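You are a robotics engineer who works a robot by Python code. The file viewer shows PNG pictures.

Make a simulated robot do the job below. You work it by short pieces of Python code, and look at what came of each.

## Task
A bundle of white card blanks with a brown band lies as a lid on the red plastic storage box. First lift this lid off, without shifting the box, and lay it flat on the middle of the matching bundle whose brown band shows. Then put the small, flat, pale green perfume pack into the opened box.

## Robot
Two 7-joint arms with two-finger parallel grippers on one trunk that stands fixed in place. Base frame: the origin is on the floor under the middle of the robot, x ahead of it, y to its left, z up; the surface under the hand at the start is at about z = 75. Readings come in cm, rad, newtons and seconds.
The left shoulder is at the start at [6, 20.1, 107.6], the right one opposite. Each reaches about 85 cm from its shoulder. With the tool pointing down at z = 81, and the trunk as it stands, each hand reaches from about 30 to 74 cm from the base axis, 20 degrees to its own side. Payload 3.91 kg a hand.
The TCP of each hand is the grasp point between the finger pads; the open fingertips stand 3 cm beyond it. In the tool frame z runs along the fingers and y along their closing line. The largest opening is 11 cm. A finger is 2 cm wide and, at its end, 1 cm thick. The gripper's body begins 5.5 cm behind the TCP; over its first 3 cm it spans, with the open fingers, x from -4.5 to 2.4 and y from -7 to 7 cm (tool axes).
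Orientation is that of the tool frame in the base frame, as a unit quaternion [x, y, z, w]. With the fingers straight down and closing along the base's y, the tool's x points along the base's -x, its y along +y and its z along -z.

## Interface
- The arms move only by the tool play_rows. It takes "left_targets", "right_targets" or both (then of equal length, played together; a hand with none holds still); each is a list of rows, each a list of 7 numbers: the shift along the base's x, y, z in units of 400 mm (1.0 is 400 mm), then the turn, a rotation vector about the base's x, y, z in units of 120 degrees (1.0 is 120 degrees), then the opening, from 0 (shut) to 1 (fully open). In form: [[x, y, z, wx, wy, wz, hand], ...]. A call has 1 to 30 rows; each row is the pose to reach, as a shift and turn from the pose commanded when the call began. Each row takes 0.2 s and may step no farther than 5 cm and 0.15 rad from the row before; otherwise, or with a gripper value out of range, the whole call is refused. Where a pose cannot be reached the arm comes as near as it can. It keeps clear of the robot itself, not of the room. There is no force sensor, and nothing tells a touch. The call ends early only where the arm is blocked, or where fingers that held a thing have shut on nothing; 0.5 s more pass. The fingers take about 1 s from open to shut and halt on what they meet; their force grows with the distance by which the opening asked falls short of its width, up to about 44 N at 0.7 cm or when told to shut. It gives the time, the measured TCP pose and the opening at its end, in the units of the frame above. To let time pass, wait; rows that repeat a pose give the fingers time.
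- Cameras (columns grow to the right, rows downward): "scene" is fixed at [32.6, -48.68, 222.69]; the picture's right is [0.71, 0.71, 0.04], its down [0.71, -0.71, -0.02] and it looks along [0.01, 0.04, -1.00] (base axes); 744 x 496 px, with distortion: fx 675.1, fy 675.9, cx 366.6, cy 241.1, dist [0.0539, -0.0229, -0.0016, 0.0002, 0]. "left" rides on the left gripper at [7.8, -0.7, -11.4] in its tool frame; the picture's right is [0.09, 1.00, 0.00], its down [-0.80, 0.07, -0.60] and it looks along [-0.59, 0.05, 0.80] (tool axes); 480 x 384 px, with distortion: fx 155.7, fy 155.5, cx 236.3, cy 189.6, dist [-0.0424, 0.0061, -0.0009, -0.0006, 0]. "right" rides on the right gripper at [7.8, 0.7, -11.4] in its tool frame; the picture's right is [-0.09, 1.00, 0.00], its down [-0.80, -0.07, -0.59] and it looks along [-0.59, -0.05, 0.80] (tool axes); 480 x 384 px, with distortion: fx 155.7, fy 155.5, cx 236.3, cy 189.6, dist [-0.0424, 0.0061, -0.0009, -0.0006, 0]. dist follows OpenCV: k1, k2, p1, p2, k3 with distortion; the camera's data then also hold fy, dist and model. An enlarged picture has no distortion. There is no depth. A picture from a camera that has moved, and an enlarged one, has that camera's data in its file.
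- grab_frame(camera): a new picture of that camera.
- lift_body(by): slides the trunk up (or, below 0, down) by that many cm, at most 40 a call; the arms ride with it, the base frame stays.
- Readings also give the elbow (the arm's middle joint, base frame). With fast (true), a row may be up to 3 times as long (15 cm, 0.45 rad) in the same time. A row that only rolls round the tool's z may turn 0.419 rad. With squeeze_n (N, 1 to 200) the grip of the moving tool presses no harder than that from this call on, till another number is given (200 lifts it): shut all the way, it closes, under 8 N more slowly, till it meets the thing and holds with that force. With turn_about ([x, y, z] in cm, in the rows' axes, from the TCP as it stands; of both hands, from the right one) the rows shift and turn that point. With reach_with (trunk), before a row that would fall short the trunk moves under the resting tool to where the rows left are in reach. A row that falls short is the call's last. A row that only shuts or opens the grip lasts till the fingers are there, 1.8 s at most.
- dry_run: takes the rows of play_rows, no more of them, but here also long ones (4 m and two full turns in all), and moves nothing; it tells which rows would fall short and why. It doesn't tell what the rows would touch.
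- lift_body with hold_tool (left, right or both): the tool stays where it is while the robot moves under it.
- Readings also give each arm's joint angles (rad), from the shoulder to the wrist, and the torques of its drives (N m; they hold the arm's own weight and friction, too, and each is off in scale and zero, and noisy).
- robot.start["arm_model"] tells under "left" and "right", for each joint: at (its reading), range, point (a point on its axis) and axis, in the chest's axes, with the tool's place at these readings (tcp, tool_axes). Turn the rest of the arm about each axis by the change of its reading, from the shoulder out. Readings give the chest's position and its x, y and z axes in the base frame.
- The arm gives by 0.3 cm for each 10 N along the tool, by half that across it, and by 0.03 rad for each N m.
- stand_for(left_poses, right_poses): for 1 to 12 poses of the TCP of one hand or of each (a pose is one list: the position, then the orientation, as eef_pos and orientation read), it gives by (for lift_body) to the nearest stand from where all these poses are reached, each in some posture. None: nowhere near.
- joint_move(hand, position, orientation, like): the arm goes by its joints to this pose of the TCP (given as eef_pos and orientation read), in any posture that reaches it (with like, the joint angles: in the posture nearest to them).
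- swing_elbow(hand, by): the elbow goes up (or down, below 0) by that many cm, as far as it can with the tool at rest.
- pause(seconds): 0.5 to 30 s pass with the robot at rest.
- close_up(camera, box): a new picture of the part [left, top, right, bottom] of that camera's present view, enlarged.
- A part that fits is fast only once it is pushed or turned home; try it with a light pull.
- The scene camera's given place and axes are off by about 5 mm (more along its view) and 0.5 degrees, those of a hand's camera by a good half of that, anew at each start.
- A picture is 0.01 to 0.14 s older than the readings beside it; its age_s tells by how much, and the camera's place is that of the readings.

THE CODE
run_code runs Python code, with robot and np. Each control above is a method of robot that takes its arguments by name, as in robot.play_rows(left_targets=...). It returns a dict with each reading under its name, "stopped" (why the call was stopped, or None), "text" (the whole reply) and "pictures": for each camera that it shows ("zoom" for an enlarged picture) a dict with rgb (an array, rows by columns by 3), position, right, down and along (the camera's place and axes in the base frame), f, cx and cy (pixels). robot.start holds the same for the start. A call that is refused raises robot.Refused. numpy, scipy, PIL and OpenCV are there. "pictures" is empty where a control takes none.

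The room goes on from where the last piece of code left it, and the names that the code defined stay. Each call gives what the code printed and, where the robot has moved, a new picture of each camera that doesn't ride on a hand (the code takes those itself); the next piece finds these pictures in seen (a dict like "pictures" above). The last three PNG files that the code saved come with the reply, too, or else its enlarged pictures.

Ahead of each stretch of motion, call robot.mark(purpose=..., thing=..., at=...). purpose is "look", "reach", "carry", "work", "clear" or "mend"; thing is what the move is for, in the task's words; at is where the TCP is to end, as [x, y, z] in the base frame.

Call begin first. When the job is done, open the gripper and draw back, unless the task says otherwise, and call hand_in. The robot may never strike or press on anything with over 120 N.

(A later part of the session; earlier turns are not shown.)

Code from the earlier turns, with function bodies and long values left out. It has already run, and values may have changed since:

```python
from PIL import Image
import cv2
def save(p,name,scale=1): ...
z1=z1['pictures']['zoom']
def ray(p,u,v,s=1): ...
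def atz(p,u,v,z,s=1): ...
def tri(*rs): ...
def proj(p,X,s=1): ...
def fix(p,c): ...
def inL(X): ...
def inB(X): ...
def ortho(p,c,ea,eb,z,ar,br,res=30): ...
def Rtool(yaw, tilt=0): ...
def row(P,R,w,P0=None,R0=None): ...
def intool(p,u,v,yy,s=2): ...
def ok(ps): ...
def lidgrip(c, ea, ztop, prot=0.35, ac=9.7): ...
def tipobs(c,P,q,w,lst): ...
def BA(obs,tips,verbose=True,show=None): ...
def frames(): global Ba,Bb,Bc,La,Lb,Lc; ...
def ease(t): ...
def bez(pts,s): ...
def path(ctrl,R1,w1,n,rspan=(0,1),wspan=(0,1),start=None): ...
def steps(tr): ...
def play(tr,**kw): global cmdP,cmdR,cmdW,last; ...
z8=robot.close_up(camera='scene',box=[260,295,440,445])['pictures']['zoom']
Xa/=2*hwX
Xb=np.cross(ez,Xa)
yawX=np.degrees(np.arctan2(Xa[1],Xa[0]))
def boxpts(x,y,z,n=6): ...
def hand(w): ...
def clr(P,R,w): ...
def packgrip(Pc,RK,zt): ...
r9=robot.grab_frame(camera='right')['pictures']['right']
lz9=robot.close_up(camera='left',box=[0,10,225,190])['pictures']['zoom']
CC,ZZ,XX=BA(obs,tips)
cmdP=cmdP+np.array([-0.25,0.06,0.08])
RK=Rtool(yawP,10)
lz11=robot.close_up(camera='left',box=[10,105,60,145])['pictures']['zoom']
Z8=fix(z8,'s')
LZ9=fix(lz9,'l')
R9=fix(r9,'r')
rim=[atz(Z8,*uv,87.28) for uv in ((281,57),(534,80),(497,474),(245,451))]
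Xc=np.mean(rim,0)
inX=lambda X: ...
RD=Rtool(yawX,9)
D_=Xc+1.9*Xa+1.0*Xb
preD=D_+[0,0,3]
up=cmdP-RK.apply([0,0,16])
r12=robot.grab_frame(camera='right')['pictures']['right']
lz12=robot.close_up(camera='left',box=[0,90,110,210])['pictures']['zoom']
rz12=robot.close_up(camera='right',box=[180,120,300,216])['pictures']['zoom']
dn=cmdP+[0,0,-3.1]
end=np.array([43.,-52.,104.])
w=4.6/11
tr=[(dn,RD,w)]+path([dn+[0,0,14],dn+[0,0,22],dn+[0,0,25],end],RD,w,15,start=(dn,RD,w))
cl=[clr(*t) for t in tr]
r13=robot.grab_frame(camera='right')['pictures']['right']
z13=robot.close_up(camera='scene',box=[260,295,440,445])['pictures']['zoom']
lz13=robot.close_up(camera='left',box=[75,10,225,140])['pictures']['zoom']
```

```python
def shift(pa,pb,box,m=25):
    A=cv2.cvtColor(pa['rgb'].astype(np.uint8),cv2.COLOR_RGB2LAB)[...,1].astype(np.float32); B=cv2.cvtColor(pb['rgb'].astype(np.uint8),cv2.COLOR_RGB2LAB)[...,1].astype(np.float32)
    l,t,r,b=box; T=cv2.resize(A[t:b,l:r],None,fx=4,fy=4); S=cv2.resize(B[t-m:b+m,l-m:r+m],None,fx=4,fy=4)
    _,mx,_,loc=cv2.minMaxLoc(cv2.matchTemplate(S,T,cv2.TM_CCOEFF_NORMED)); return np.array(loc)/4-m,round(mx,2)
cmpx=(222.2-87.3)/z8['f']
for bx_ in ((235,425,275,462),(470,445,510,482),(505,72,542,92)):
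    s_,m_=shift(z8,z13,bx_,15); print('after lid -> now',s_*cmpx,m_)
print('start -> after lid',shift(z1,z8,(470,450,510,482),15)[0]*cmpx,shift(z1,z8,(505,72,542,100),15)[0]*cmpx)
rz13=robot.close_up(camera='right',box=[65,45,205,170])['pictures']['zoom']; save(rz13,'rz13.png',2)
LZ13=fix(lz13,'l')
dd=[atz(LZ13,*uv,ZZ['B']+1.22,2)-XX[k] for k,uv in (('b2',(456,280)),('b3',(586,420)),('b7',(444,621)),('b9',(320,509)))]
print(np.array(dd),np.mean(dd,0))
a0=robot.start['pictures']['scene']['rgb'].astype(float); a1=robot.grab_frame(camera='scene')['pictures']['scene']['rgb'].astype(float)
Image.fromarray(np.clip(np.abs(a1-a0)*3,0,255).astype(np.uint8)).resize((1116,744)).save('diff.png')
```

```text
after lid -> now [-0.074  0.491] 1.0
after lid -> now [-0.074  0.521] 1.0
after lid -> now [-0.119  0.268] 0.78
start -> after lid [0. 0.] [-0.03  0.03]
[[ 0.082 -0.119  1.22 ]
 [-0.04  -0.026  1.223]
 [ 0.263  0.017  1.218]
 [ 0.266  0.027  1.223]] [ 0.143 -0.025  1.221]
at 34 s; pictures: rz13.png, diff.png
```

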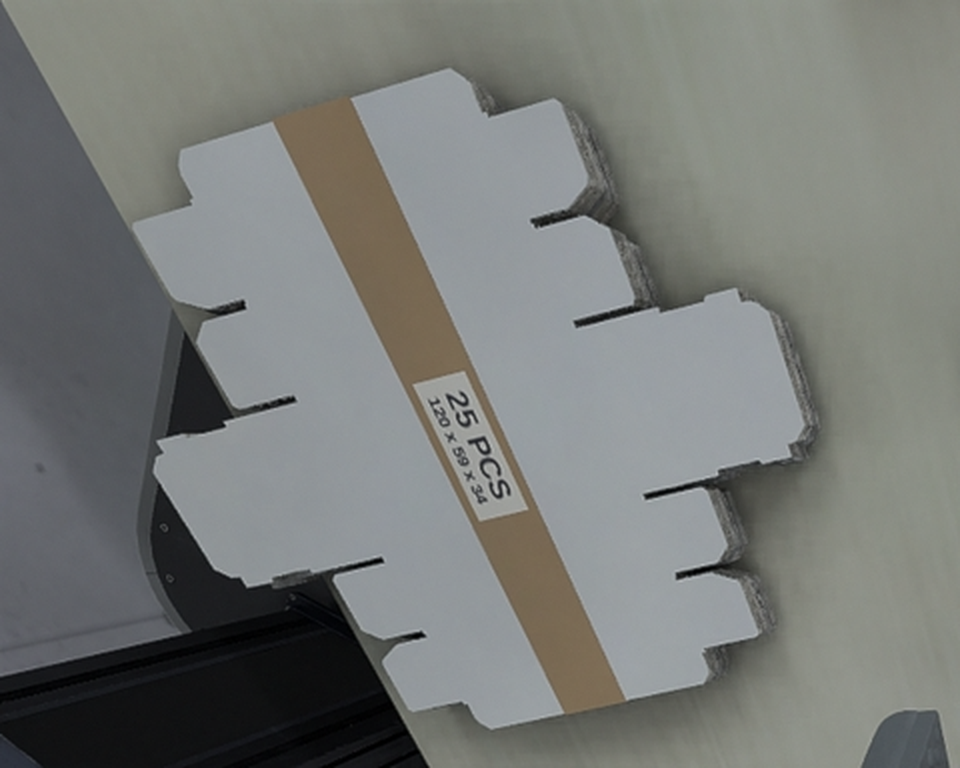

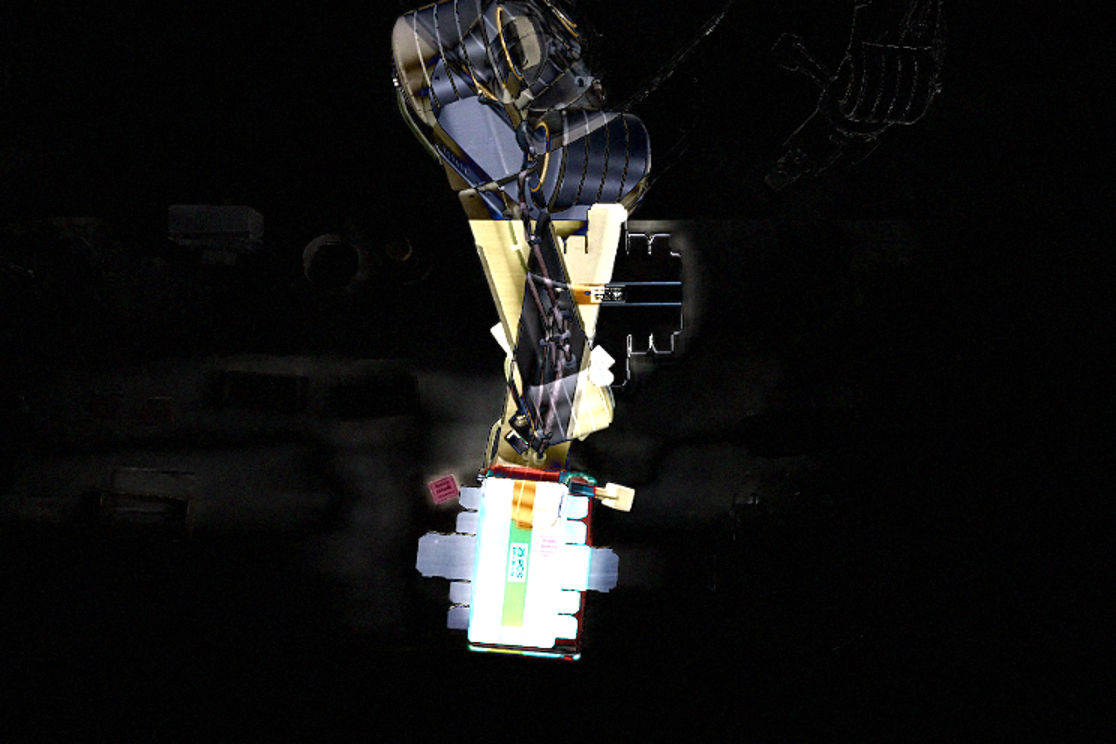

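Request:
hand_in()

```text
Handed in.
```

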